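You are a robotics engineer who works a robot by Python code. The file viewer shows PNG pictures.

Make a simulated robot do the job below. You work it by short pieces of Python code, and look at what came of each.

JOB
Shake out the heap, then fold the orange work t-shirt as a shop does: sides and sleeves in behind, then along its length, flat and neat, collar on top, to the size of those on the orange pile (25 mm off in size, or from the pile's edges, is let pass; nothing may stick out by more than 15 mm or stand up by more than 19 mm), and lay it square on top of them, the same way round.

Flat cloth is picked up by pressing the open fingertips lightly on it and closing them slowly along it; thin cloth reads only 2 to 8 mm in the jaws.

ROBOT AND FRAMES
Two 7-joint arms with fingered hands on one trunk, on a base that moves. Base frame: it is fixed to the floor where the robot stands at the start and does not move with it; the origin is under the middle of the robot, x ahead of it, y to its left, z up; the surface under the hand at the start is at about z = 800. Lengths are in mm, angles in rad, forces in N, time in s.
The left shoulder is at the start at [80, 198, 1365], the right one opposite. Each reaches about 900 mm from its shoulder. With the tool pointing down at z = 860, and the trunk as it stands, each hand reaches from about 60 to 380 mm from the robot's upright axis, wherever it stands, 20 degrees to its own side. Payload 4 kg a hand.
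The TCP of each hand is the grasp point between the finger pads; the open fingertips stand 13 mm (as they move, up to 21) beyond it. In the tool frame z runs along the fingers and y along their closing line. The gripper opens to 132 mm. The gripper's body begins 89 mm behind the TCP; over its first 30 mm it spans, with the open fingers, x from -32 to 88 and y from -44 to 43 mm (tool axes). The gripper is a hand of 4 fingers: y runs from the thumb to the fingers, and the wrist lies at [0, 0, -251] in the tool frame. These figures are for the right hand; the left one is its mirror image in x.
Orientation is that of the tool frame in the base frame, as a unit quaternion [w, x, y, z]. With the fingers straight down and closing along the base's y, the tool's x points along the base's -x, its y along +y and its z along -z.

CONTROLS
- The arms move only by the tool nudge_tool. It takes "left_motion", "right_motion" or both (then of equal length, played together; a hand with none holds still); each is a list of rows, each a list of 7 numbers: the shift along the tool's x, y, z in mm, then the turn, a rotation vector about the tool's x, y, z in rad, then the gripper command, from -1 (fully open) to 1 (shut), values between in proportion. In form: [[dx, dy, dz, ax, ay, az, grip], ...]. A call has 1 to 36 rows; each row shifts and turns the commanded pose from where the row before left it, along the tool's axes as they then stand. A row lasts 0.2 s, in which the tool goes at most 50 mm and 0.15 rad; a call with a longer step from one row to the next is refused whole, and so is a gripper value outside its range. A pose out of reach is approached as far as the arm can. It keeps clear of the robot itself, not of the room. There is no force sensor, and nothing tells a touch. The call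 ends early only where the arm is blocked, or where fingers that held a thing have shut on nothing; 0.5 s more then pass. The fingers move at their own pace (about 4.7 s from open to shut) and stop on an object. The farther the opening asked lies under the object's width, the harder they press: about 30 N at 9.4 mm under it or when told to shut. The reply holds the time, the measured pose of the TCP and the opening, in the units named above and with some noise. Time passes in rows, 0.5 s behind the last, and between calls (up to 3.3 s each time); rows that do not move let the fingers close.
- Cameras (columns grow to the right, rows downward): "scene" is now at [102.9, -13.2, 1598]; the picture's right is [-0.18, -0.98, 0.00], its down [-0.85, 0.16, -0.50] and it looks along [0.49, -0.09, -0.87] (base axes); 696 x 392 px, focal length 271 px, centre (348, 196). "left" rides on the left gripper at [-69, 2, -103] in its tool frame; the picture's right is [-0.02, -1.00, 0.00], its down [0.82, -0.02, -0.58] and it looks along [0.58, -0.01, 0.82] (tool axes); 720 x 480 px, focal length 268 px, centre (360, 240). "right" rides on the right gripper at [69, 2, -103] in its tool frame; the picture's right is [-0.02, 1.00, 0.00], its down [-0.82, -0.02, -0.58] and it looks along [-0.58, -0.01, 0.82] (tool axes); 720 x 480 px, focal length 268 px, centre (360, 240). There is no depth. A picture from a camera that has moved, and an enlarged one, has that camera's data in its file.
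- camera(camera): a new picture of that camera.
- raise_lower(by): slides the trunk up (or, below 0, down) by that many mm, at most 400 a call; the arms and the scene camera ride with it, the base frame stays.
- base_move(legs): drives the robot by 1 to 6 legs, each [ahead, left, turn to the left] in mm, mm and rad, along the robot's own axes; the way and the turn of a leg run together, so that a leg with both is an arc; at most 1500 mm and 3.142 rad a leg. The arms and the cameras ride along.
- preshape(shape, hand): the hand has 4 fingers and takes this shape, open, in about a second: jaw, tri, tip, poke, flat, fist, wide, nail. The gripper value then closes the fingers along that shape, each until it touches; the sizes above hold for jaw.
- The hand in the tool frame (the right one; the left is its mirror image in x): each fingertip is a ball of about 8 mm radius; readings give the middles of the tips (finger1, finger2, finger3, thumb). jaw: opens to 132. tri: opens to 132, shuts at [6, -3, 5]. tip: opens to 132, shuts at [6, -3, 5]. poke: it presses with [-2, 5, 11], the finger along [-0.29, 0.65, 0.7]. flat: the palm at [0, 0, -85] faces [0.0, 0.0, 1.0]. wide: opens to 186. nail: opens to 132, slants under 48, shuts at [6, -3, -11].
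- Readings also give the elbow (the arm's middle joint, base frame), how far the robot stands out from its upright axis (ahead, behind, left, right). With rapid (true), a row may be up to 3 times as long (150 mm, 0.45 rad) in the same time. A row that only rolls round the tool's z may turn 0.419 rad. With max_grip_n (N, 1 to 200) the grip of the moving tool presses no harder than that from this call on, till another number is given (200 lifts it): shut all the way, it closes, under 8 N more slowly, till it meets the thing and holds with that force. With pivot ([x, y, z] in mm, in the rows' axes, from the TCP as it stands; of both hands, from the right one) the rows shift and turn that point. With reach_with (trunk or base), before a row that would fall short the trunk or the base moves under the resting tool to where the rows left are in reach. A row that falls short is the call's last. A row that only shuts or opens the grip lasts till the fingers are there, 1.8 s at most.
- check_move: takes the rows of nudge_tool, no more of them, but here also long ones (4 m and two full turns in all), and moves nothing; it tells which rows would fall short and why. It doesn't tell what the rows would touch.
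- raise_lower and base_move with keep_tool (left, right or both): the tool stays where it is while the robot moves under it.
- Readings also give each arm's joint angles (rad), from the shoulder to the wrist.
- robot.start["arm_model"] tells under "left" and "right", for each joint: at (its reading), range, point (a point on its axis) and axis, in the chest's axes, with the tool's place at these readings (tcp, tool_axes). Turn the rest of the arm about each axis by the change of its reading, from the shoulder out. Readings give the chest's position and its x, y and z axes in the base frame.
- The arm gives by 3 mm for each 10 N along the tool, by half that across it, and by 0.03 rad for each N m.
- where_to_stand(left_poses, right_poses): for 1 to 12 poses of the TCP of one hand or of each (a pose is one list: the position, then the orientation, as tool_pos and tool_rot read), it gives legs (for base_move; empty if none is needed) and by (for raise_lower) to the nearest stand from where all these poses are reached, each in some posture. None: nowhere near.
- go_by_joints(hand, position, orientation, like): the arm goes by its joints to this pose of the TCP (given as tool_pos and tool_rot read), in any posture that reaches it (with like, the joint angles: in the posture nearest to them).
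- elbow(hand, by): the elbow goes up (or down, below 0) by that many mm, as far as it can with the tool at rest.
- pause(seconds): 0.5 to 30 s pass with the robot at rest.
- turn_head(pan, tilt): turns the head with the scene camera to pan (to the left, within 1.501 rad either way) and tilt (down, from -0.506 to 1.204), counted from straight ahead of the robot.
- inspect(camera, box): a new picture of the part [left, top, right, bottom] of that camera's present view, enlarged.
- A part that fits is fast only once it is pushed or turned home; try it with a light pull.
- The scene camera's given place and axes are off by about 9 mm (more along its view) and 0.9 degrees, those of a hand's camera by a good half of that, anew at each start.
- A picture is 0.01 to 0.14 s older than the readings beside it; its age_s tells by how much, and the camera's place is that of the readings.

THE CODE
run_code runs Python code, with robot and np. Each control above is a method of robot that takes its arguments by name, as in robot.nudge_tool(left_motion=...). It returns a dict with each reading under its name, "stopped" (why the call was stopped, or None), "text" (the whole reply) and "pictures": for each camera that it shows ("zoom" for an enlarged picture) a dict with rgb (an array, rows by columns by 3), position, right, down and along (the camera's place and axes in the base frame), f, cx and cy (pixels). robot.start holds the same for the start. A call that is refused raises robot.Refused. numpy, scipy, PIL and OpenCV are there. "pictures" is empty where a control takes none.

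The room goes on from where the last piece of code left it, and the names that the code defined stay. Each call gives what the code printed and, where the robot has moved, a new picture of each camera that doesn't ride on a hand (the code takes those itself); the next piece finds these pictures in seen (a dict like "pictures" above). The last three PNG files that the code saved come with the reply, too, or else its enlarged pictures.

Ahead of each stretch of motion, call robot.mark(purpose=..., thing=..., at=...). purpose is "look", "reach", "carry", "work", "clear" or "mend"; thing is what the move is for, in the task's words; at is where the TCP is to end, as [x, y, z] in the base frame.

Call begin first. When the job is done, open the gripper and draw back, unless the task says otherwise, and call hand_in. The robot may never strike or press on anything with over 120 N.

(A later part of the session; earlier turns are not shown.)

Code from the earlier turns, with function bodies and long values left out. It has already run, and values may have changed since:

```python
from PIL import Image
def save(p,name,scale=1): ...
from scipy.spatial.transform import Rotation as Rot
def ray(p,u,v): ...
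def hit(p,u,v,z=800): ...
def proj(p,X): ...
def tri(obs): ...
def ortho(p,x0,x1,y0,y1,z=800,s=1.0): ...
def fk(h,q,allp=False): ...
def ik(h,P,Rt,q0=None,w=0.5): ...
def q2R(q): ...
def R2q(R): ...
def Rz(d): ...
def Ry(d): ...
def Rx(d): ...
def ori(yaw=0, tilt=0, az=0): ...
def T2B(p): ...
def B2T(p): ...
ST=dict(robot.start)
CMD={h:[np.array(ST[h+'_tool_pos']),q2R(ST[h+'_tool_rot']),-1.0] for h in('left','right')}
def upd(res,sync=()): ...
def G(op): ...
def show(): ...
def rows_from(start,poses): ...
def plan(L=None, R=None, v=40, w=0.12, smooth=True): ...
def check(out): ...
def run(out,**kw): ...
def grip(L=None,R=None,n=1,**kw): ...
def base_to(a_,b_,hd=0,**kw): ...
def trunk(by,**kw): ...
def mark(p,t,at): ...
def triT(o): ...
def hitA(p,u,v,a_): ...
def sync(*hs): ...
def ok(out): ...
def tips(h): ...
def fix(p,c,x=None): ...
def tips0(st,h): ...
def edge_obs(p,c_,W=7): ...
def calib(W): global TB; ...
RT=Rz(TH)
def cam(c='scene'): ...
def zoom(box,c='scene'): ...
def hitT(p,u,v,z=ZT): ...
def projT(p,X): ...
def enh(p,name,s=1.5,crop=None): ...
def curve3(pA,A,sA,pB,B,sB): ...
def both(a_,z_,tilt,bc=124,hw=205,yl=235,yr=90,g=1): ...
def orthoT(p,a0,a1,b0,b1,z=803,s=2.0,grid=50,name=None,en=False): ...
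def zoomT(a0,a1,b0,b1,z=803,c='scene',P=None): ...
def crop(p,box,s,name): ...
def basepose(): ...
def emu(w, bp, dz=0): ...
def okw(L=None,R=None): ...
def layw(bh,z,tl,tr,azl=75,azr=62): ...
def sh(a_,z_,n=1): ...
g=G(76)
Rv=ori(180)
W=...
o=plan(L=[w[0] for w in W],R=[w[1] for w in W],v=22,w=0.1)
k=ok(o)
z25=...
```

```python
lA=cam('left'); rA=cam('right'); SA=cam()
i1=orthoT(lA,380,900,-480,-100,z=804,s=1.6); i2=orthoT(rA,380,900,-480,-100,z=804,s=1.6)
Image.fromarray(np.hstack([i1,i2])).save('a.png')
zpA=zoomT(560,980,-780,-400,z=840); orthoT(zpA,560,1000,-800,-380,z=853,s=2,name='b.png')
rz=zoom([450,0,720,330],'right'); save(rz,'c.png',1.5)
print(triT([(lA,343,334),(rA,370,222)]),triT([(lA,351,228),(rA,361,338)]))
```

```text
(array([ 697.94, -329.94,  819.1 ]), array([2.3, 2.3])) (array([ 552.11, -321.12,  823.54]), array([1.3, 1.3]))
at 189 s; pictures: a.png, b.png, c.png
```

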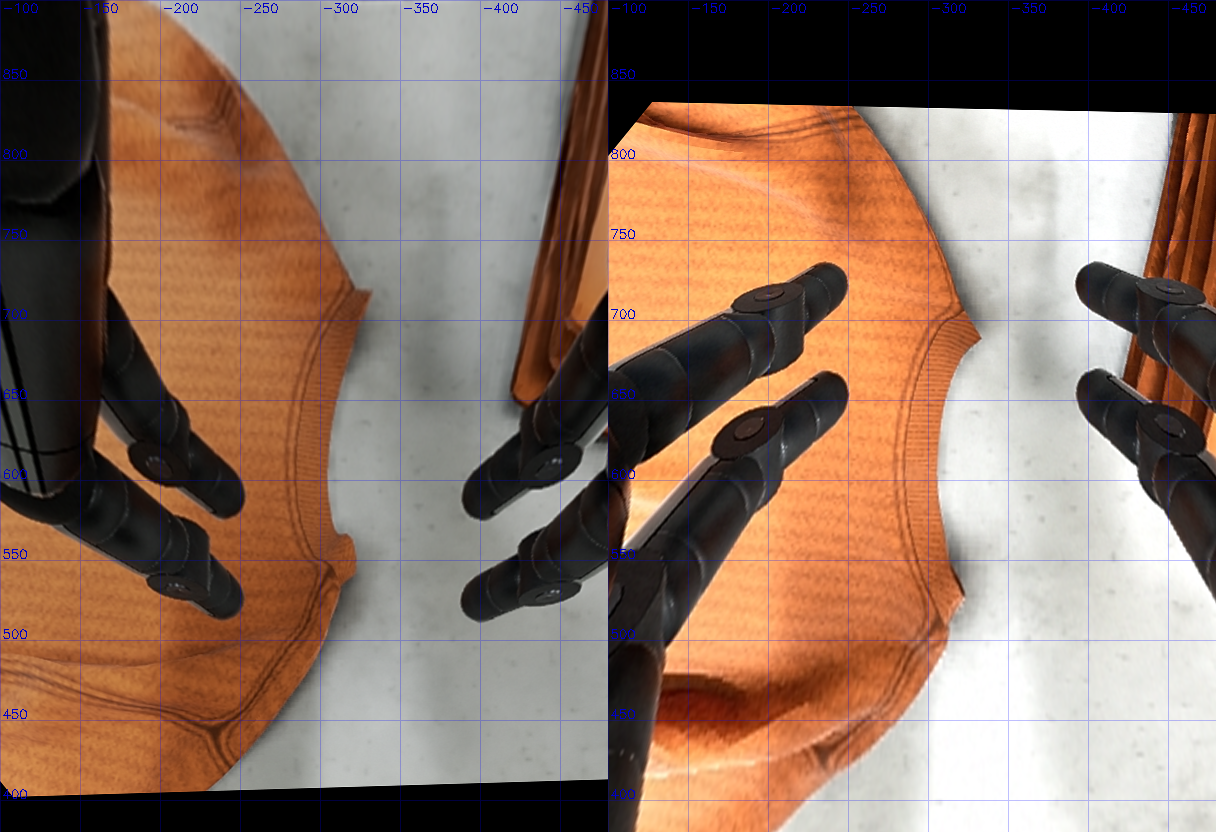

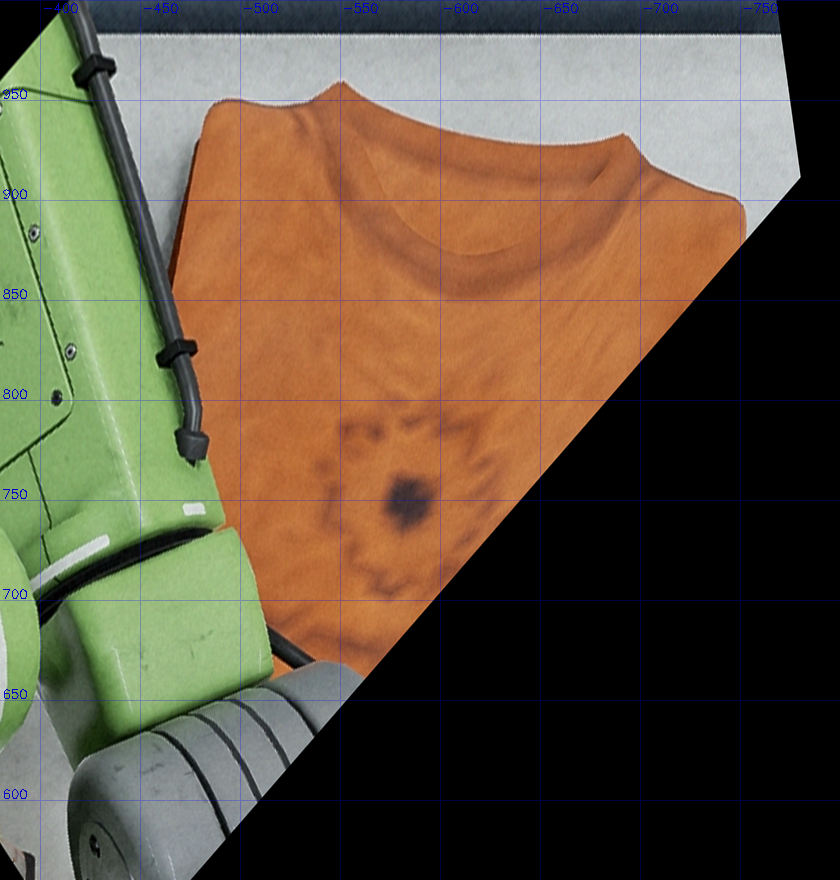

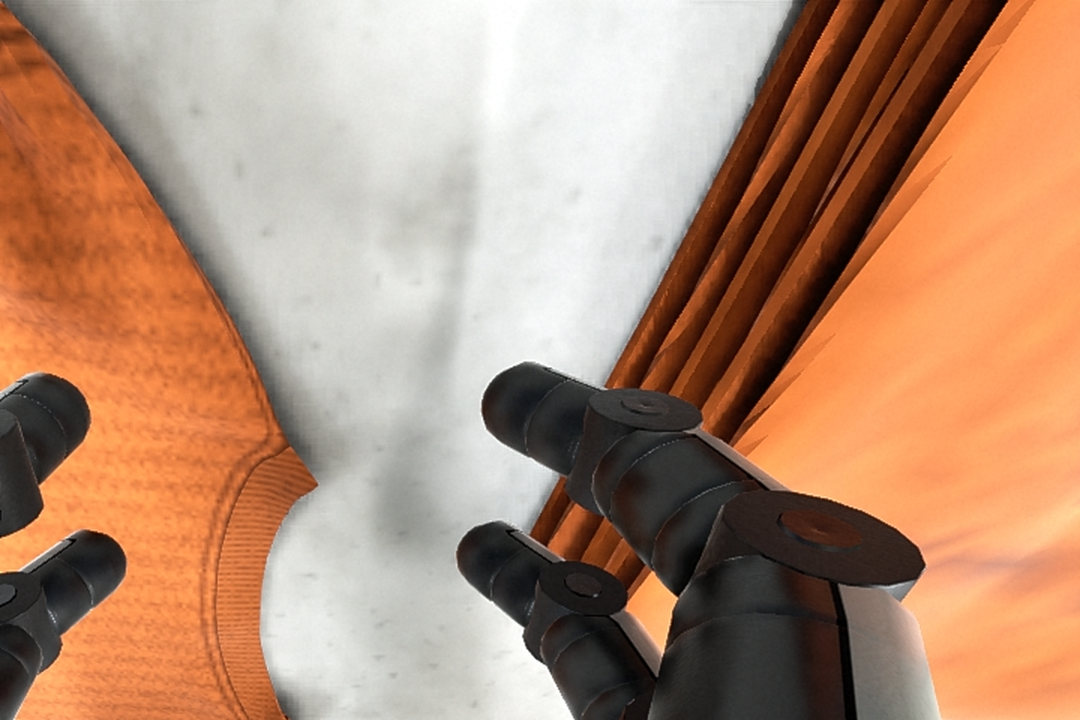

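```python
mark('reach','near sleeve and hem corner of the t-shirt',[328,-84,813])
base_to(60,110,0); upd(robot.turn_head(pan=0.0,tilt=1.1)); show()
g=G(62)
o=plan(L=[([385,100,935],ori(112),g),([405,312,885],ori(90),g)],R=[([440,-180,925],ori(112),g),([328,-84,885],ori(90),g)],v=42,w=0.14); k=ok(o); print(k)
if k[0]:
    run(o); show()
    SB=cam(); zB=zoomT(280,950,-340,400); orthoT(zB,260,980,-380,420,s=1.5,name='a.png')
    lB=cam('left'); rB=cam('right')
    Image.fromarray(np.hstack([orthoT(lB,300,560,150,400,z=804,s=2.4),orthoT(rB,260,520,-230,50,z=804,s=2.4)])).save('b.png')
```

```text
t 193.1 stopped None base T [ 60.56 110.93] hdg 0.3 chest z 1368.5
left T [358.65 -87.51 898.9 ] cmd [359.38 -85.66 899.3 ] z [-0.  0. -1.] y [-0.75 -0.67 -0.  ] open 75.6 q [-1.065, 0.159, 0.445, 1.302, 2.189, 2.456, 0.836] elb [ 210.06  174.46 1085.  ]
right T [ 515.86 -269.29  900.1 ] cmd [ 516.72 -267.18  900.7 ] z [ 0.  0. -1.] y [-0.74 -0.67  0.  ] open 74.9 q [0.45, -0.166, 0.915, 1.096, 2.274, 2.337, -2.046] elb [ 240.03 -137.22 1105.  ]
(True, '')
SHORT time: 195.2
left_tool_pos: [422.5, 22.0, 919.5]
left_tool_rot: [-0.004, -0.682, 0.731, 0.001]
left_opening: 61.2
left_shape: jaw
left_fingertips: [[-18.0, 39.0, 5.9], [17.7, 38.7, 4.6], [18.5, -38.8, 5.0], [-18.4, -37.7, 5.0]]
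left_joint angles: [-0.518, -0.616, 0.979, 1.599, 2.112, 2.569, -0.255]
left_elbow: [228.0, 247.0, 1089.0]
right_tool_pos: [331.9, -279.7, 912.3]
right_tool_rot: [0.001, -0.683, 0.73, -0.001]
right_opening: 61.6
right_shape: jaw
right_fingertips: [[17.8, 38.6, 4.9], [-17.7, 38.5, 4.6], [-18.1, -39.6, 5.6], [19.3, -39.2, 5.1]]
right_joint angles: [0.244, -0.674, 0.949, 1.667, 2.138, 2.525, -1.515]
right_elbow: [81.0, -116.0, 1087.0]
left joints allow a turn about the tool's z of: [2.967, -3.491]
right joints allow a turn about the tool's z of: [4.712, -0.175]
trunk travel left (down, up): [-779.0, 61.0]
robot x, y, heading: [93.9, 84.6, -0.333]
stands out: [420.0, 280.0, 320.0, 360.0]
chest position: [91.9, 81.7, 1369.9]
chest axes: [[0.9453, -0.3263, -0.0019], [0.3263, 0.9453, 0.0012], [0.0014, -0.0017, 1.0]]
head pan, tilt: [0.0, 1.101]
stopped in row 9 (right hand): the arm was blocked (arm near the robot's body); the commanded pose is now the measured one
t 195.2 stopped stopped in row 9 (right hand): the arm was blocked (arm near the robot's body); the commanded pose is now the measured one base T [ 60.56 110.93] hdg 0.3 chest z 1369.9
left T [391.34 160.75 919.5 ] cmd [391.34 160.75 919.5 ] z [-0.01 -0.01 -1.  ] y [-0.96 -0.27  0.01] open 61.2 q [-0.518, -0.616, 0.979, 1.599, 2.112, 2.569, -0.255] elb [ 133.28  308.59 1089.  ]
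right T [ 405.83 -153.93  912.3 ] cmd [ 405.83 -153.93  912.3 ] z [ 0.  0. -1.] y [-0.96 -0.27 -0.  ] open 61.6 q [0.244, -0.674, 0.949, 1.667, 2.138, 2.525, -1.515] elb [ 114.86  -82.61 1087.  ]
at 195 s; pictures: scene, a.png, b.png
```

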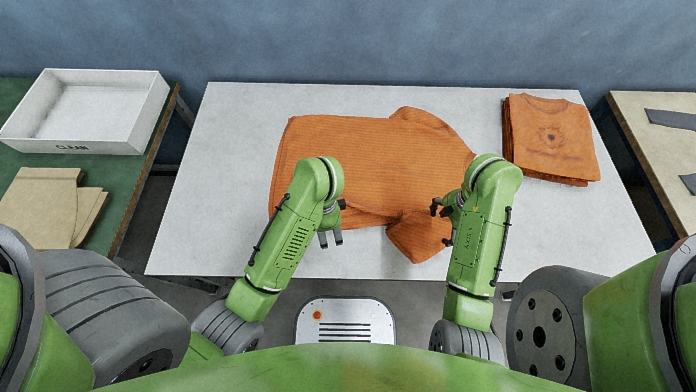

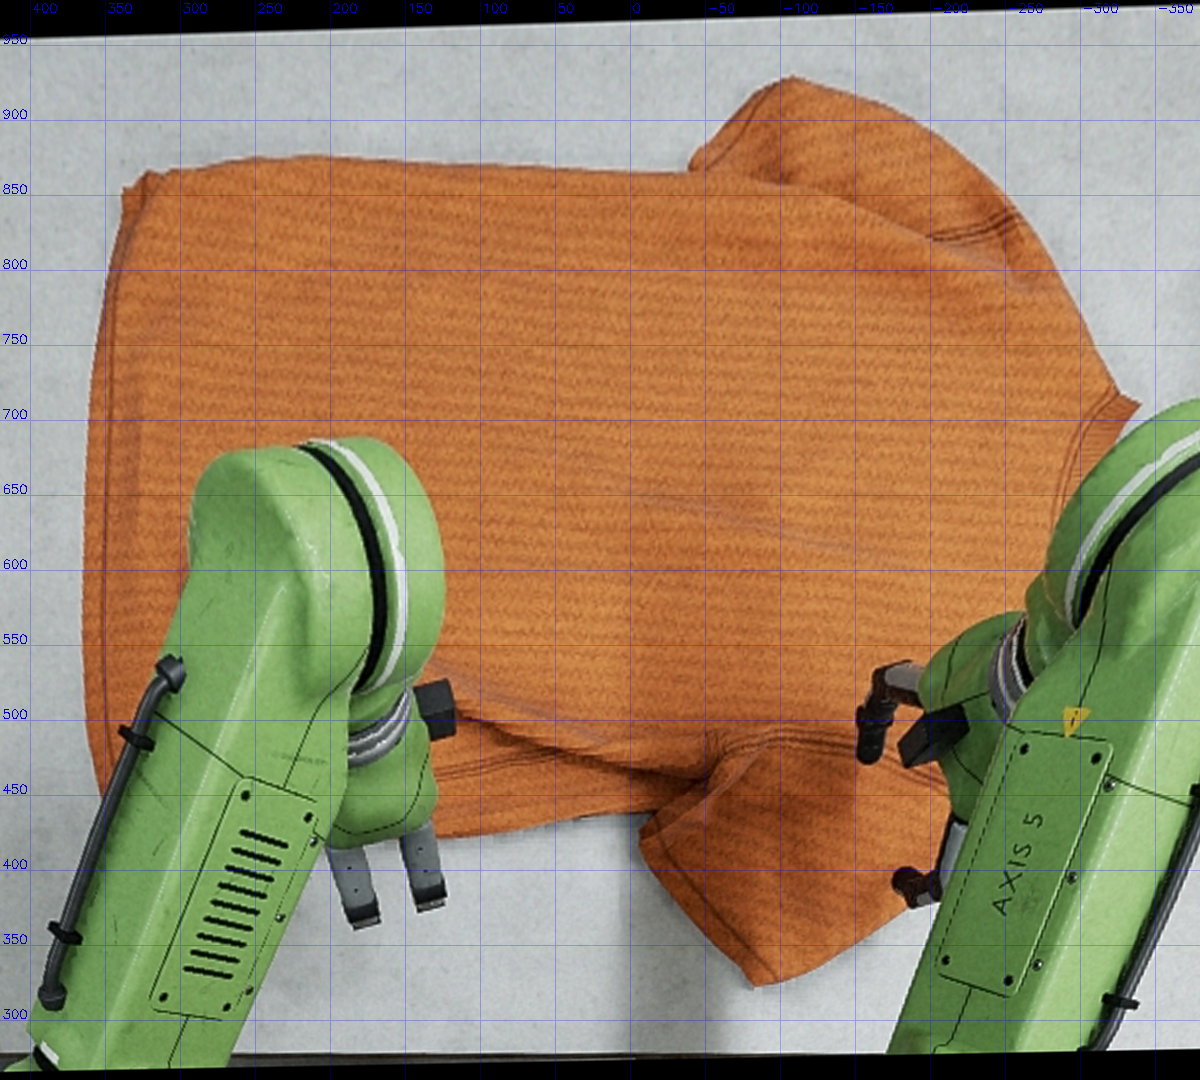

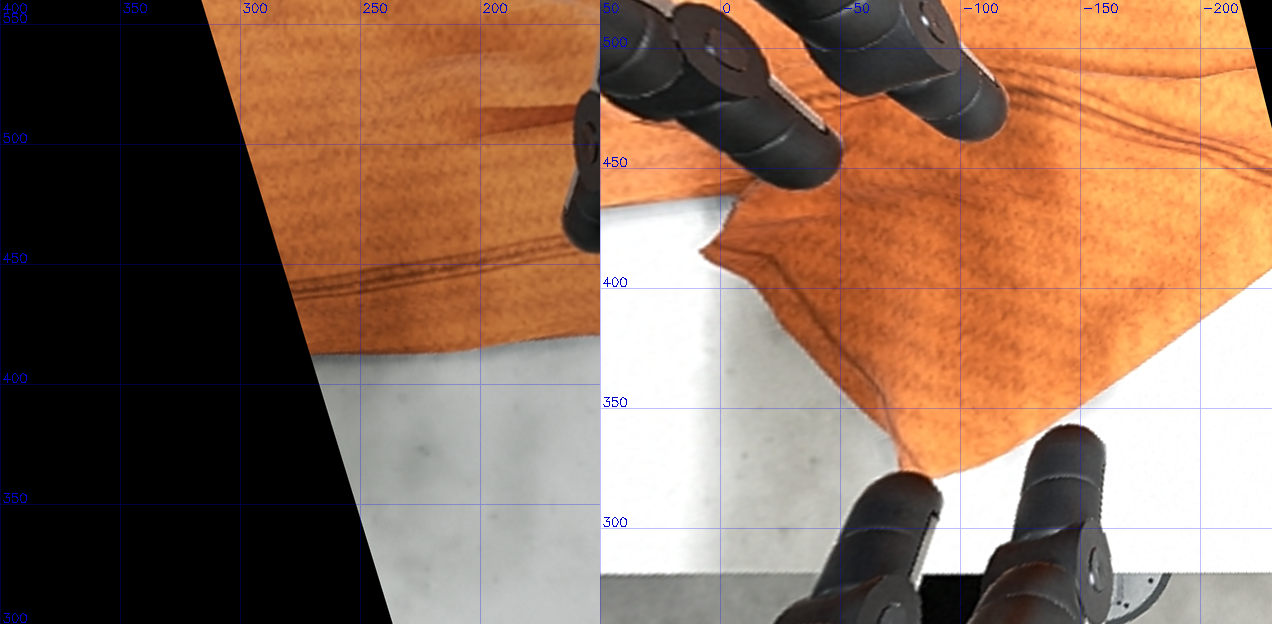

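```python
sync()
print('margin',okw(R=[([328,-84,813],ori(85),1),([280,-122,835],ori(100),1),([450,-122,960],ori(100),1),([670,-122,830],ori(100,15,180),1)]))
o=plan(L=[([397,230,905],ori(97),g),([405,312,880],ori(90),g)],R=[([385,-130,905],ori(85),g),([330,-86,880],ori(73),g)],v=35,w=0.14); k=ok(o); print(k)
if k[0]:
    mark('reach','near sleeve and hem corner of the t-shirt',[330,-86,813])
    run(o); show()
    lB=cam('left'); rB=cam('right')
    Image.fromarray(np.hstack([orthoT(lB,300,560,150,400,z=804,s=2.4),orthoT(rB,260,520,-230,50,z=804,s=2.4)])).save('b.png')
    Image.fromarray(np.vstack([lB['rgb'],rB['rgb']]).astype('uint8')).save('hands.png')
```

```text
margin (False, "right hand would fall short: row 2, 3, 4 (row 2: the arm would meet the robot's body; short by 26.0 mm and 0.105 rad; the last pose is in reach with the trunk moved by -5")
(True, '')
t 197.5 stopped None base T [ 60.56 110.93] hdg 0.3 chest z 1365.7
left T [405.02 312.24 880.4 ] cmd [405. 312. 880.] z [ 0.  0. -1.] y [-1. -0.  0.] open 61.2 q [0.014, -0.742, 1.0, 1.571, 2.293, 2.309, -0.866] elb [ 100.11  306.48 1089.  ]
right T [330.42 -86.19 880.1 ] cmd [330. -86. 880.] z [ 0. -0. -1.] y [-0.96  0.3  -0.01] open 61.6 q [-0.009, -0.757, 0.572, 2.068, 2.231, 2.398, -0.597] elb [  27.37  -90.02 1072.  ]
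at 198 s; pictures: scene, b.png, hands.png
```

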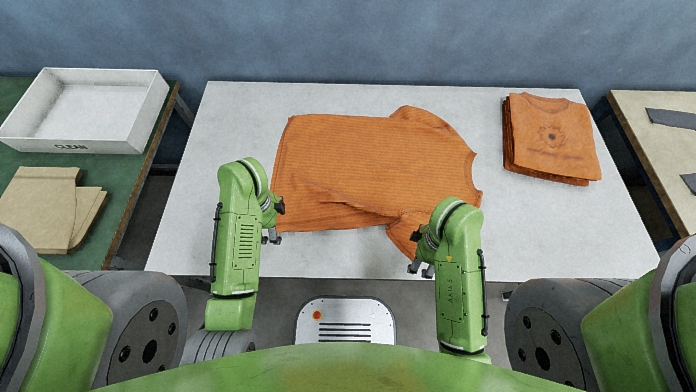

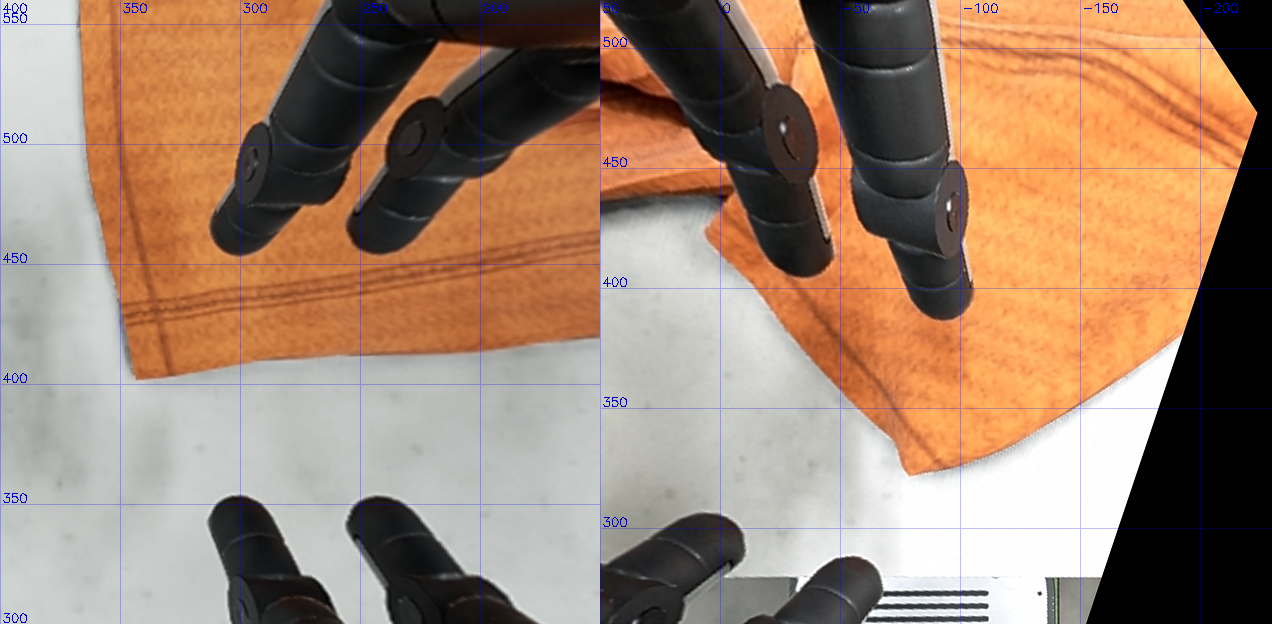

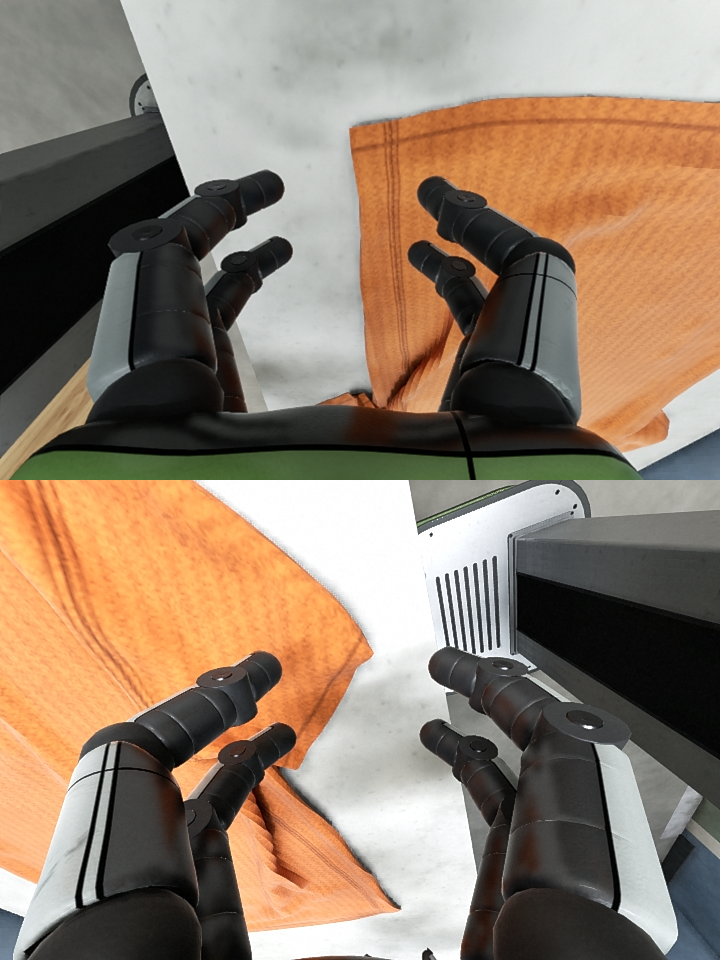

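```python
sync()
o=plan(L=[([403,314,826],ori(90),g,3),([403,314,812],None,g,2)],R=[([330,-86,826],ori(62),g,3),([330,-86,812],None,g,2)],smooth=False); k=ok(o); print(k)
if k[0]:
    run(o); show()
    grip(L=1,R=1,n=2); show(); print(ST['left_fingertips'],ST['right_fingertips'])
    Image.fromarray(np.vstack([cam('left')['rgb'],cam('right')['rgb']]).astype('uint8')).save('hands.png')
```

```text
(True, '')
t 199.0 stopped None base T [ 60.56 110.93] hdg 0.3 chest z 1366.0
left T [403.45 313.38 814.5 ] cmd [403. 314. 812.] z [ 0.01 -0.   -1.  ] y [-1.   -0.   -0.01] open 61.2 q [0.019, -0.646, 0.791, 1.527, 2.456, 2.046, -0.71] elb [  95.02  305.86 1071.  ]
right T [329.95 -86.04 814.6 ] cmd [330. -86. 812.] z [ 0.01 -0.   -1.  ] y [-0.89  0.46 -0.01] open 61.6 q [-0.005, -0.649, 0.354, 1.998, 2.426, 2.098, -0.225] elb [  21.99  -89.79 1061.  ]
t 202.5 stopped None base T [ 60.56 110.93] hdg 0.3 chest z 1365.8
left T [404.34 313.27 815.5 ] cmd [403. 314. 812.] z [ 0.01 -0.   -1.  ] y [-1.   -0.   -0.01] open 0.0 q [0.019, -0.646, 0.794, 1.527, 2.452, 2.053, -0.712] elb [  96.   306.1 1071. ]
right T [330.83 -86.15 815.1 ] cmd [330. -86. 812.] z [ 0.01 -0.   -1.  ] y [-0.88  0.47 -0.01] open 1.4 q [-0.005, -0.649, 0.356, 2.0, 2.423, 2.103, -0.22] elb [  22.93  -89.45 1061.  ]
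[[-18.0, 4.8, 6.1], [18.0, 3.0, 5.9], [18.5, -13.1, 4.7], [-17.7, -11.4, 5.6]] [[17.7, 4.9, 5.8], [-17.3, 1.7, 5.1], [-18.4, -13.0, 4.6], [17.6, -11.2, 4.7]]
at 203 s; pictures: scene, hands.png
```

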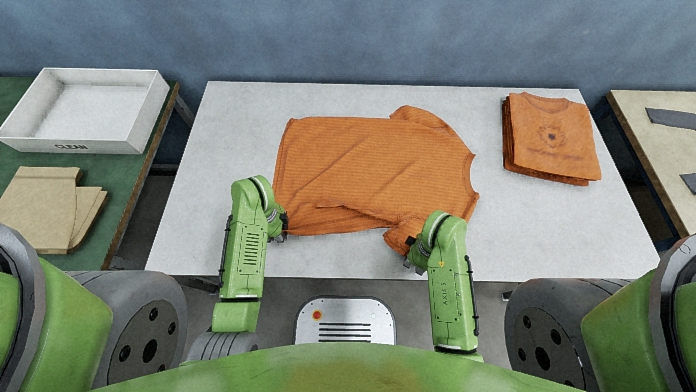

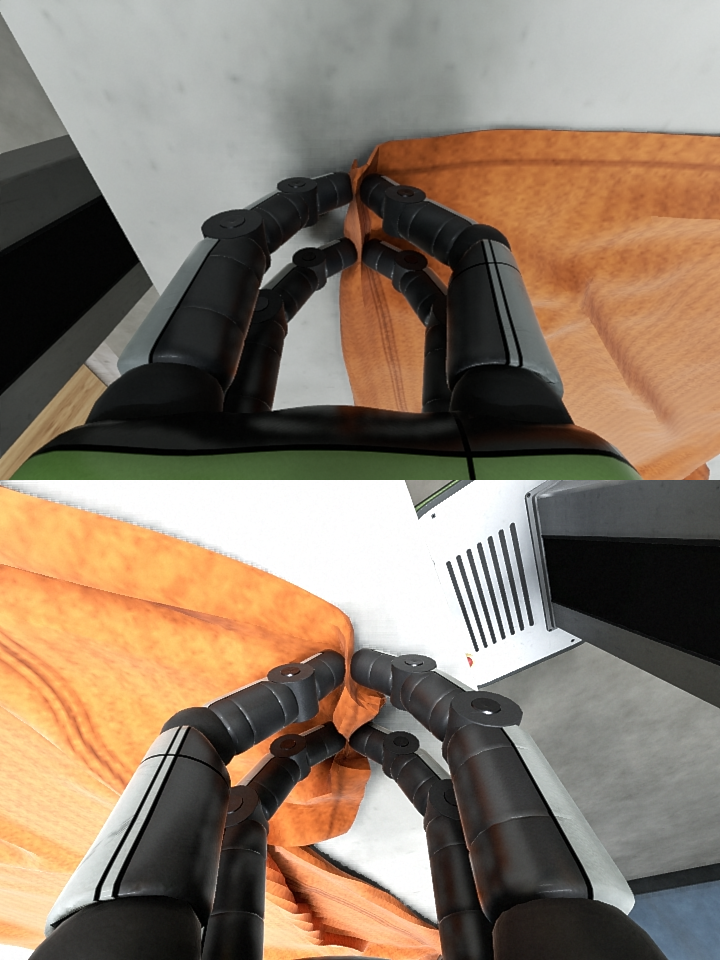

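```python
ZT=800
zB=zoomT(280,950,-340,400); orthoT(zB,260,980,-380,420,z=804,s=1.5,name='a.png',en=True)
print(triT([(cam(),476,153),(cam('right'),100,400)]) if False else '')
```

```text
at 203 s; pictures: a.png
```

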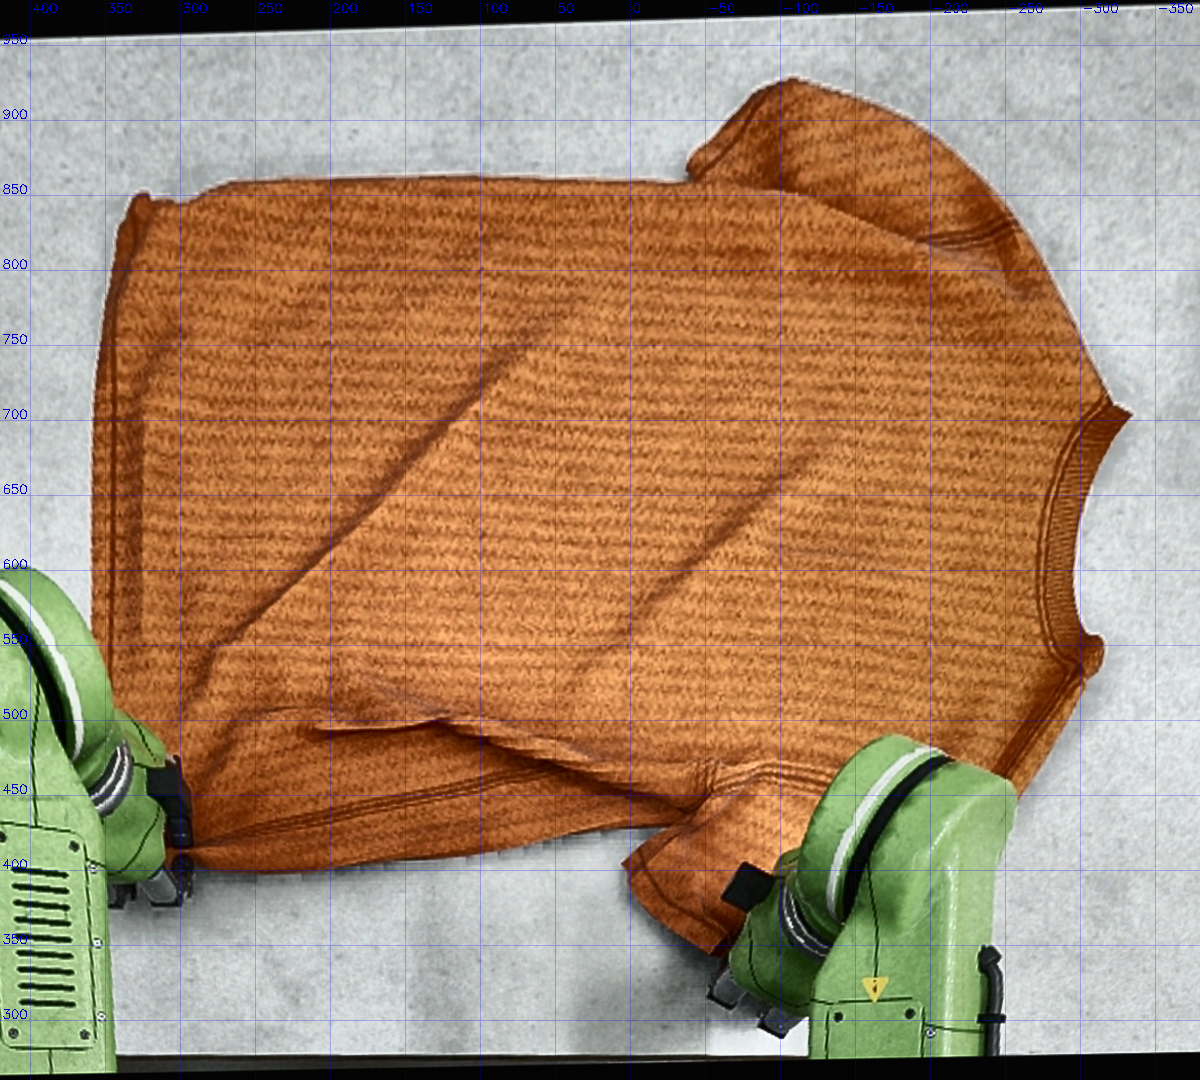

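```python
CMD['left'][0][2]=CMD['left'][0][2]
o=plan(L=[([401,315,832],None,1,2),([396,318,834],None,1,4)],R=[([322,-96,832],ori(66),1,2),([290,-135,834],ori(78),1,4)],smooth=False); k=ok(o); print(k)
if k[0]:
    mark('work','pull the near side of the t-shirt straight',[290,-135,834])
    run(o); show()
    zB=zoomT(280,950,-340,400); orthoT(zB,260,980,-380,420,z=804,s=1.5,name='a.png',en=True)
    Image.fromarray(np.vstack([cam('left')['rgb'],cam('right')['rgb']]).astype('uint8')).save('hands.png')
```

```text
(False, "right hand would fall short: row 4, 5, 6 (row 4: the arm would meet the robot's body; short by 10.0 mm and 0.035 rad; no clear posture reaches the las")
at 203 s; pictures: scene
```

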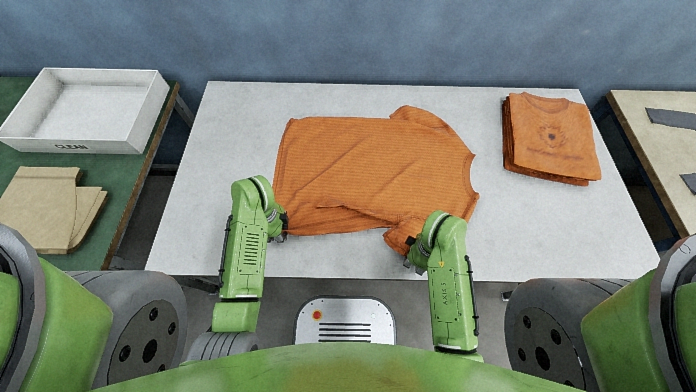

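```python
for P,yaw,tilt in[([290,-135,834],62,0),([290,-135,834],78,10),([290,-135,834],70,10),([290,-135,834],70,15),([305,-140,834],70,0),([305,-140,834],78,0),([290,-150,834],70,0)]:
    print(P,yaw,tilt,okw(R=[([322,-96,832],ori(64),1),(P,ori(yaw,tilt,180),1)]))
print(robot.check_move(right_motion=rows_from(CMD['right'],[(T2B([290,-135,834]),RT@ori(78),1)]))['text'])
```

```text
[290, -135, 834] 62 0 (False, "right hand would fall short: row 2 (row 2: the arm would meet the robot's body; short by 34.0 mm and 0.017 rad; no clear posture reaches the last pose from here; it does ")
[290, -135, 834] 78 10 (False, "right hand would fall short: row 2 (row 2: the arm would meet the robot's body; short by 33.0 mm and 0.209 rad; another posture of the arm reaches the last pose; with rea")
[290, -135, 834] 70 10 (False, "right hand would fall short: row 2 (row 2: the arm would meet the robot's body; short by 25.0 mm and 0.105 rad; another posture of the arm reaches the last pose; with rea")
[290, -135, 834] 70 15 (True, '')
[305, -140, 834] 70 0 (False, "right hand would fall short: row 2 (row 2: the arm would meet the robot's body; short by 32.0 mm and 0.07 rad; no clear posture reaches the last pose from here; it does w")
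[305, -140, 834] 78 0 (False, "right hand would fall short: row 2 (row 2: the arm would meet the robot's body; short by 34.0 mm and 0.175 rad; no clear posture reaches the last pose from here; it does ")
[290, -150, 834] 70 0 (False, "right hand would fall short: row 2 (row 2: the arm would meet the robot's body; short by 48.0 mm and 0.087 rad; no clear posture reaches the last pose from here; it does ")
right hand would fall short: row 1 (row 1: the arm would meet the robot's body; short by 36.0 mm and 0.157 rad; no clear posture reaches the last pose from here; it does with the base 0.0 mm ahead and 100.0 to the left; it does with the tool turned by [-0.262, -0.07, 0.0] rad about the base axes; with reach_with the robot looks for a place from which the rows are in reach)
right fingertips at the last pose, as now bent (base frame): [[215.0, -236.0, 828.0], [236.0, -207.0, 829.0], [249.0, -215.0, 829.0], [229.0, -245.0, 829.0]]
at 203 s; pictures: scene
```

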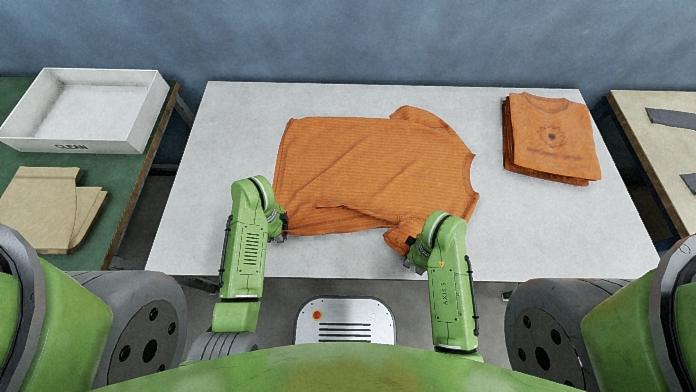

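```python
o=plan(L=[([401,315,832],None,1,2),([396,318,834],None,1,4)],R=[([324,-94,834],ori(64,8,210),1,2),([290,-135,836],ori(76,20,215),1,4)],smooth=False); k=ok(o); print(k)
if k[0]:
    mark('work','pull the near side of the t-shirt straight',[290,-135,836])
    run(o); show()
    zB=zoomT(280,950,-340,400); orthoT(zB,260,980,-380,420,z=804,s=1.5,name='a.png',en=True)
    Image.fromarray(np.vstack([cam('left')['rgb'],cam('right')['rgb']]).astype('uint8')).save('hands.png')
```

```text
(True, '')
t 204.3 stopped None base T [ 60.56 110.93] hdg 0.3 chest z 1365.7
left T [396.68 317.58 833.8 ] cmd [396. 318. 834.] z [ 0.  0. -1.] y [-1. -0.  0.] open 0.0 q [0.035, -0.696, 0.848, 1.566, 2.409, 2.128, -0.771] elb [  89.06  304.72 1076.  ]
right T [ 289.45 -134.91  836.  ] cmd [ 290. -135.  836.] z [-0.29 -0.19 -0.94] y [-0.94  0.26  0.23] open 1.4 q [-0.003, -0.74, 0.695, 1.731, 1.864, 2.604, -0.873] elb [  53.61  -89.28 1072.  ]
at 204 s; pictures: scene, a.png, hands.png
```

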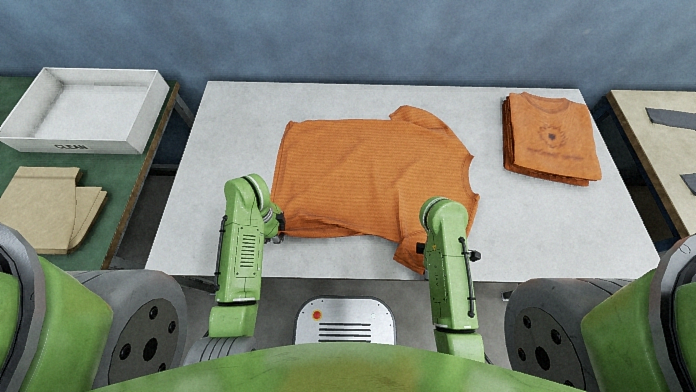

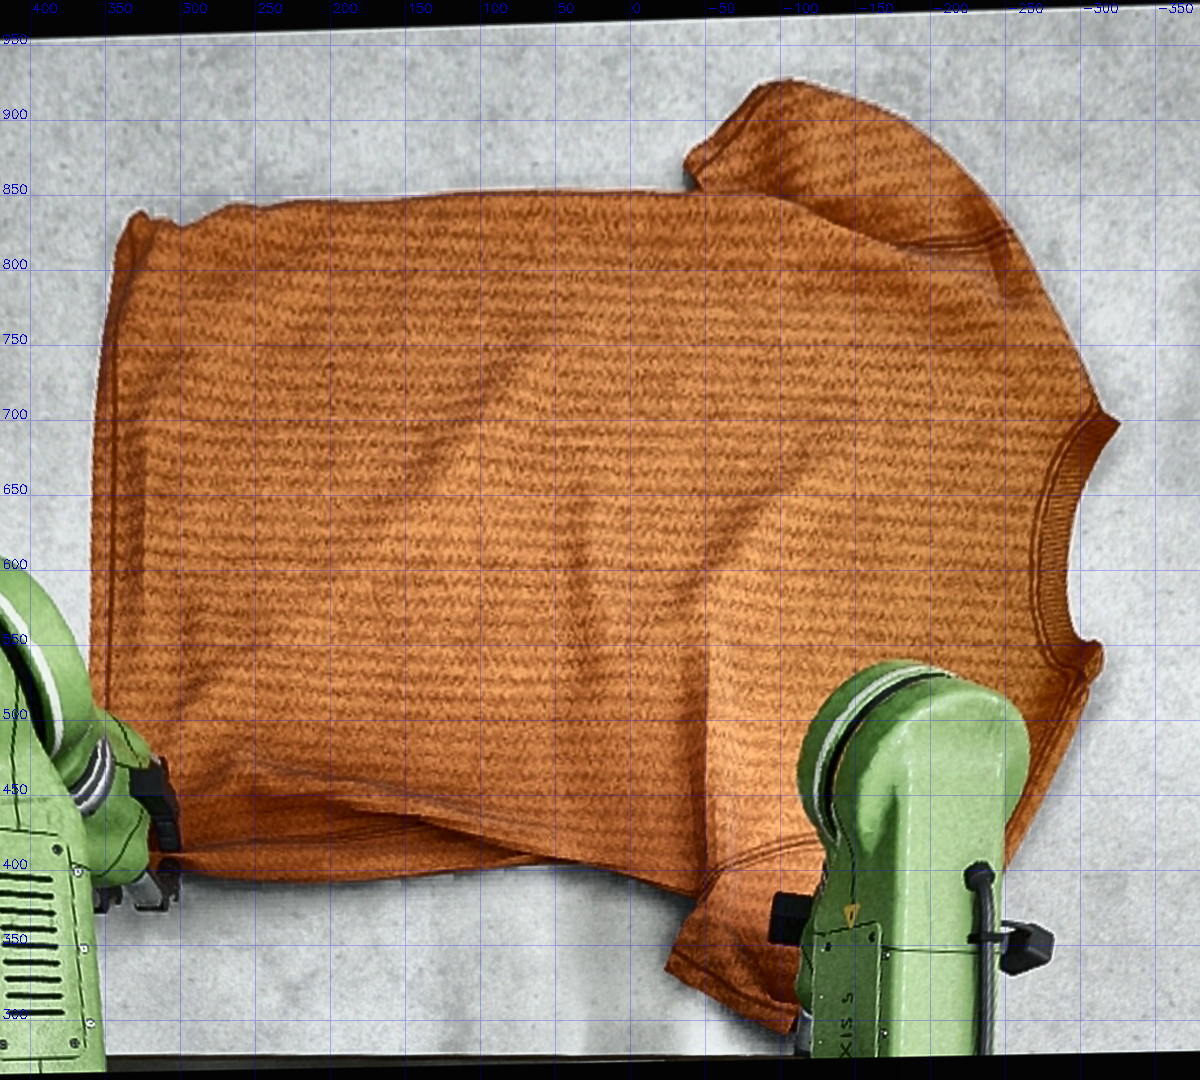

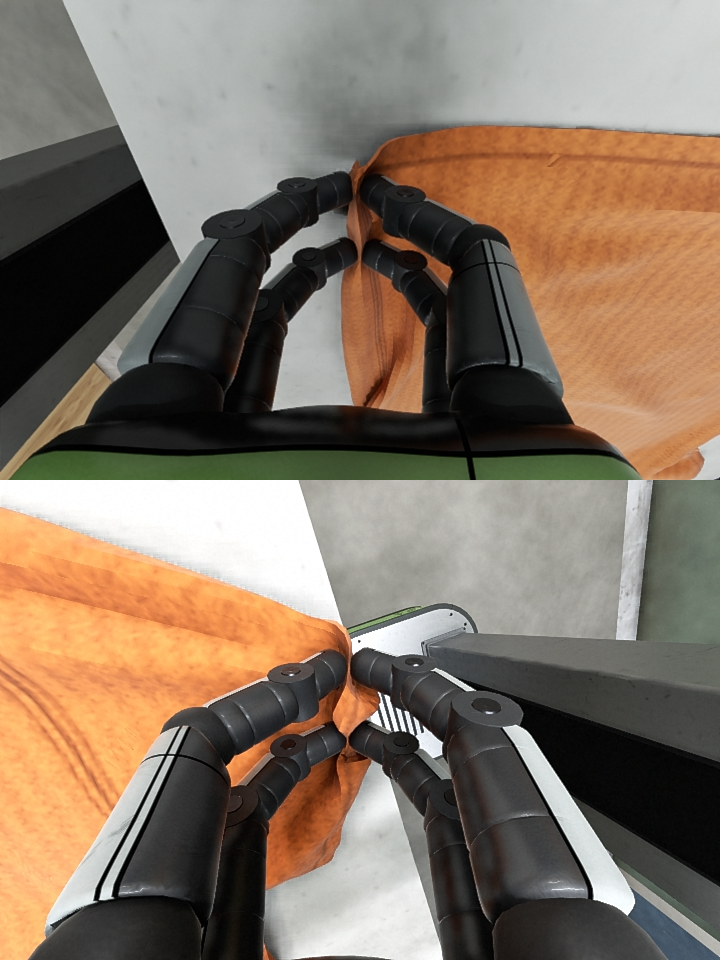

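```python
def arc(p0,p1,hgt,n):
    p0=np.array(p0,float);p1=np.array(p1,float); out=[]
    for i in range(1,n+1):
        t=np.pi*i/n; p=p0+(p1-p0)*(1-np.cos(t))/2; p[2]+=hgt*np.sin(t); out.append(p)
    return out
def sl(R0,R1,s): return R0@Rot.from_rotvec(Rot.from_matrix(R0.T@R1).as_rotvec()*s).as_matrix()
n=18
for yr in(100,92,85):
    RL0=RT.T@CMD['left'][1]; RR0=RT.T@CMD['right'][1]; RL1=ori(90,20,180); RR1=ori(yr,20,180)
    o=plan(L=[(p,sl(RL0,RL1,(i+1)/n),1,1) for i,p in enumerate(arc([396,318,834],[556,318,829],42,n))],R=[(p,sl(RR0,RR1,((i+1)/n)**2),1,1) for i,p in enumerate(arc([290,-135,836],[650,-135,830],105,n))],smooth=False)
    k=ok(o); print(yr,k)
    if k[0]: break
if k[0]:
    mark('work','fold the near side and sleeve of the t-shirt in',[650,-135,830])
    run(o); show()
    zB=zoomT(380,950,-340,400); orthoT(zB,360,980,-380,420,z=806,s=1.5,name='a.png',en=True)
    Image.fromarray(np.vstack([cam('left')['rgb'],cam('right')['rgb']]).astype('uint8')).save('hands.png')
```

```text
100 (False, 'right hand would fall short: row 17, 18 (row 17: the arm is stretched; short by 12.0 mm and 0.035 rad; the last pose is in reach with the trunk moved ')
92 (False, 'right hand would fall short: row 17, 18 (row 17: the arm is stretched; short by 14.0 mm and 0.035 rad; the last pose is in reach with the trunk moved ')
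85 (False, 'right hand would fall short: row 17, 18 (row 17: the arm is stretched; short by 14.0 mm and 0.017 rad; the last pose is in reach with the trunk moved ')
at 204 s; pictures: scene
```

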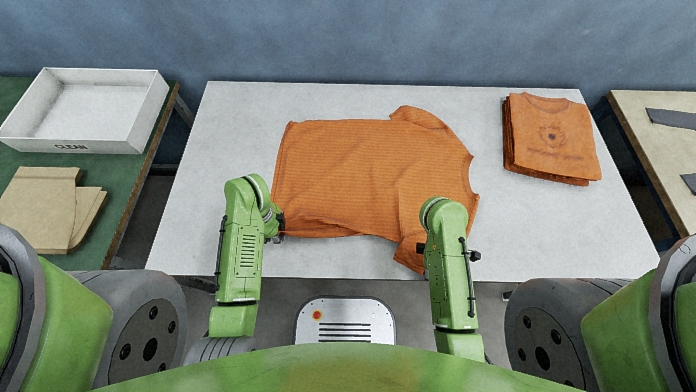

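```python
for yr,tr in((98,10),(92,10),(92,6),(90,0)):
    RR1=ori(yr,tr,180)
    o=plan(L=[(p,sl(RL0,RL1,(i+1)/n),1,1) for i,p in enumerate(arc([396,318,834],[556,318,829],42,n))],R=[(p,sl(RR0,RR1,((i+1)/n)**2),1,1) for i,p in enumerate(arc([290,-135,836],[650,-135,830],105,n))],smooth=False)
    k=ok(o); print(yr,tr,k)
    if k[0]: break
if k[0]:
    mark('work','fold the near side and sleeve of the t-shirt in',[650,-135,830])
    run(o); show()
    zB=zoomT(380,950,-340,400); orthoT(zB,360,980,-380,420,z=806,s=1.5,name='a.png',en=True)
    Image.fromarray(np.vstack([cam('left')['rgb'],cam('right')['rgb']]).astype('uint8')).save('hands.png')
```

```text
98 10 (True, '')
t 209.2 stopped None base T [ 60.56 110.93] hdg 0.3 chest z 1371.6
left T [557.26 316.95 829.  ] cmd [556. 318. 829.] z [-0.34 -0.   -0.94] y [-0.94 -0.    0.34] open 0.0 q [0.016, 0.316, 0.522, 0.658, 2.279, 2.323, -0.874] elb [ 336.92  311.21 1126.  ]
right T [ 650.   -134.85  828.9 ] cmd [ 650. -135.  830.] z [-0.18  0.   -0.98] y [-0.97 -0.14  0.18] open 1.4 q [0.091, 0.719, 0.105, 0.602, 2.489, 1.957, -0.86] elb [ 395.83 -110.06 1158.  ]
at 209 s; pictures: scene, a.png, hands.png
```

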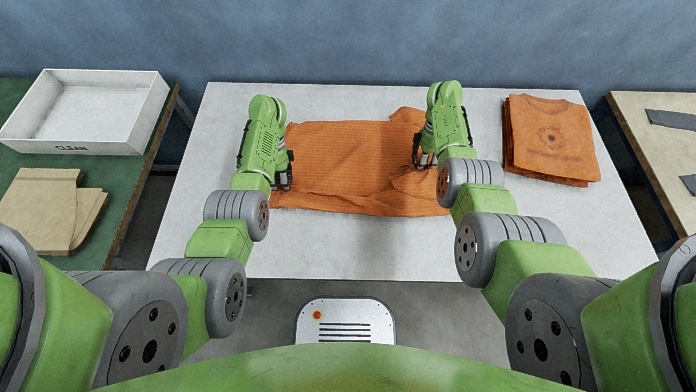

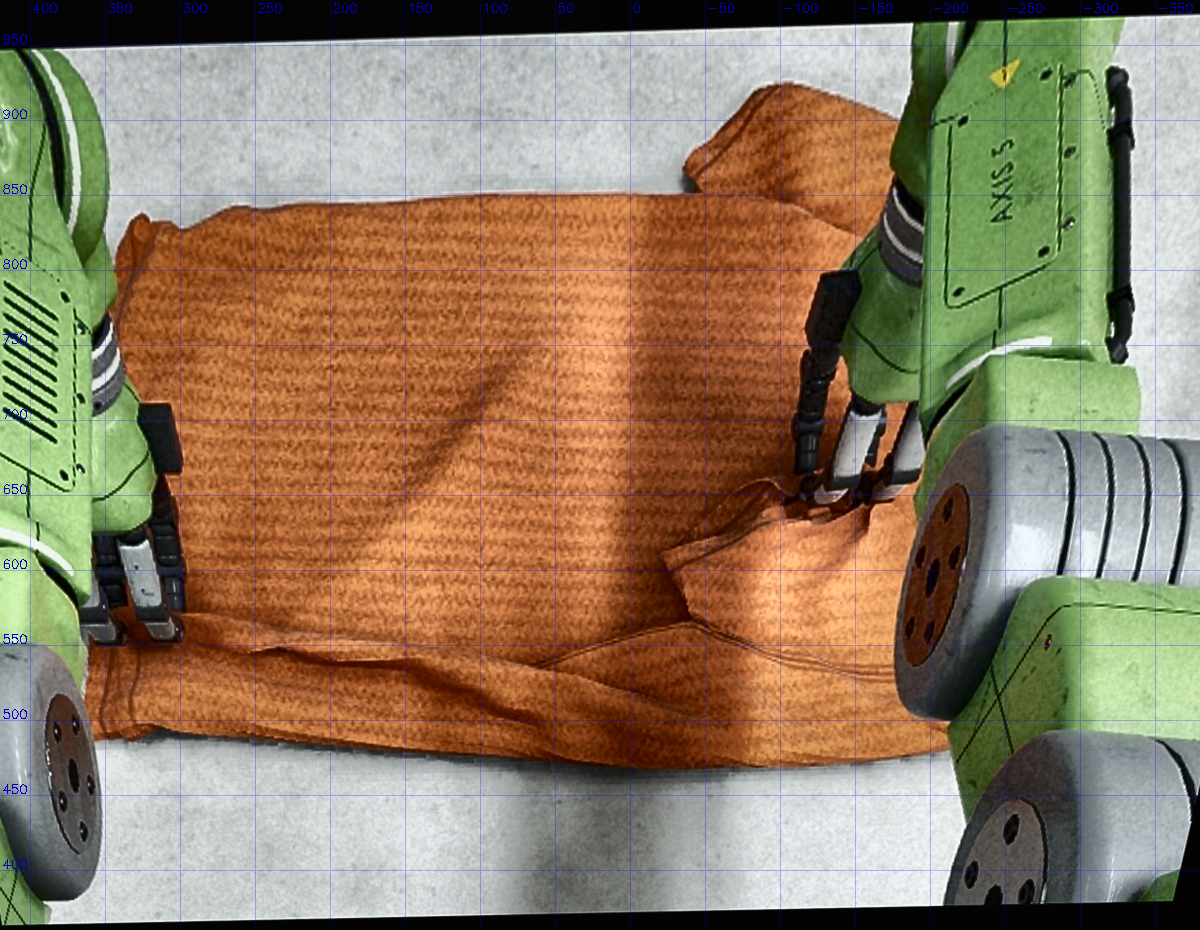

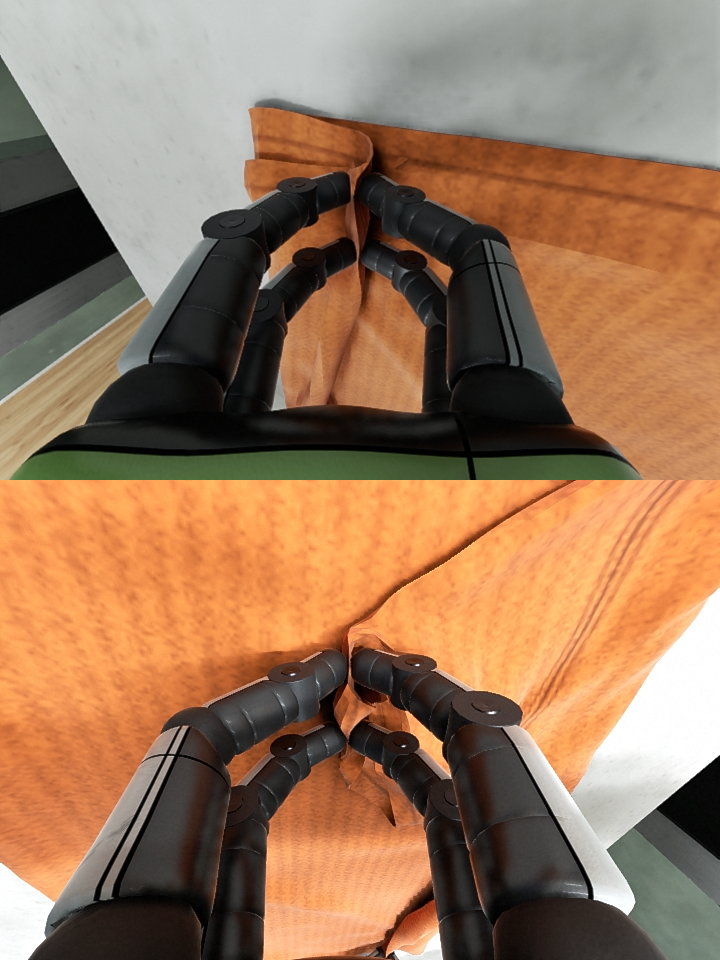

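```python
rB=cam('right'); orthoT(rB,420,800,-340,0,z=810,s=2,name='b.png')
sync(); g=G(50)
mark('clear','near side of the t-shirt',[700,-135,900])
o=plan(L=[([557,317,828],None,g,3),([575,317,828],None,g,3),([615,315,834],None,g,2),([640,310,900],ori(90,8,180),g,2)],R=[([650,-135,829],None,g,3),([664,-135,829],ori(98,5,180),g,3),([690,-135,838],ori(95,0,180),g,2),([700,-135,900],ori(90),g,2)],smooth=False); k=ok(o); print(k)
if k[0]:
    run(o); show()
    zB=zoomT(380,950,-340,400); orthoT(zB,360,980,-380,420,z=806,s=1.5,name='a.png',en=True)
    Image.fromarray(np.vstack([cam('left')['rgb'],cam('right')['rgb']]).astype('uint8')).save('hands.png')
```

```text
(True, '')
t 213.0 stopped None base T [ 60.56 110.93] hdg 0.3 chest z 1371.6
left T [638.01 310.65 901.2 ] cmd [640. 310. 900.] z [-0.14  0.01 -0.99] y [-0.99  0.01  0.14] open 50.4 q [0.0, 0.415, 0.56, 0.705, 2.299, 2.295, -0.85] elb [ 363.54  307.84 1154.  ]
right T [ 698.5  -134.14  901.7 ] cmd [ 700. -135.  900.] z [ 0.  0. -1.] y [-1. -0. -0.] open 51.4 q [0.089, 0.625, 0.264, 0.792, 2.447, 2.063, -0.784] elb [ 388.23 -109.55 1157.  ]
at 213 s; pictures: scene, b.png, a.png, hands.png
```

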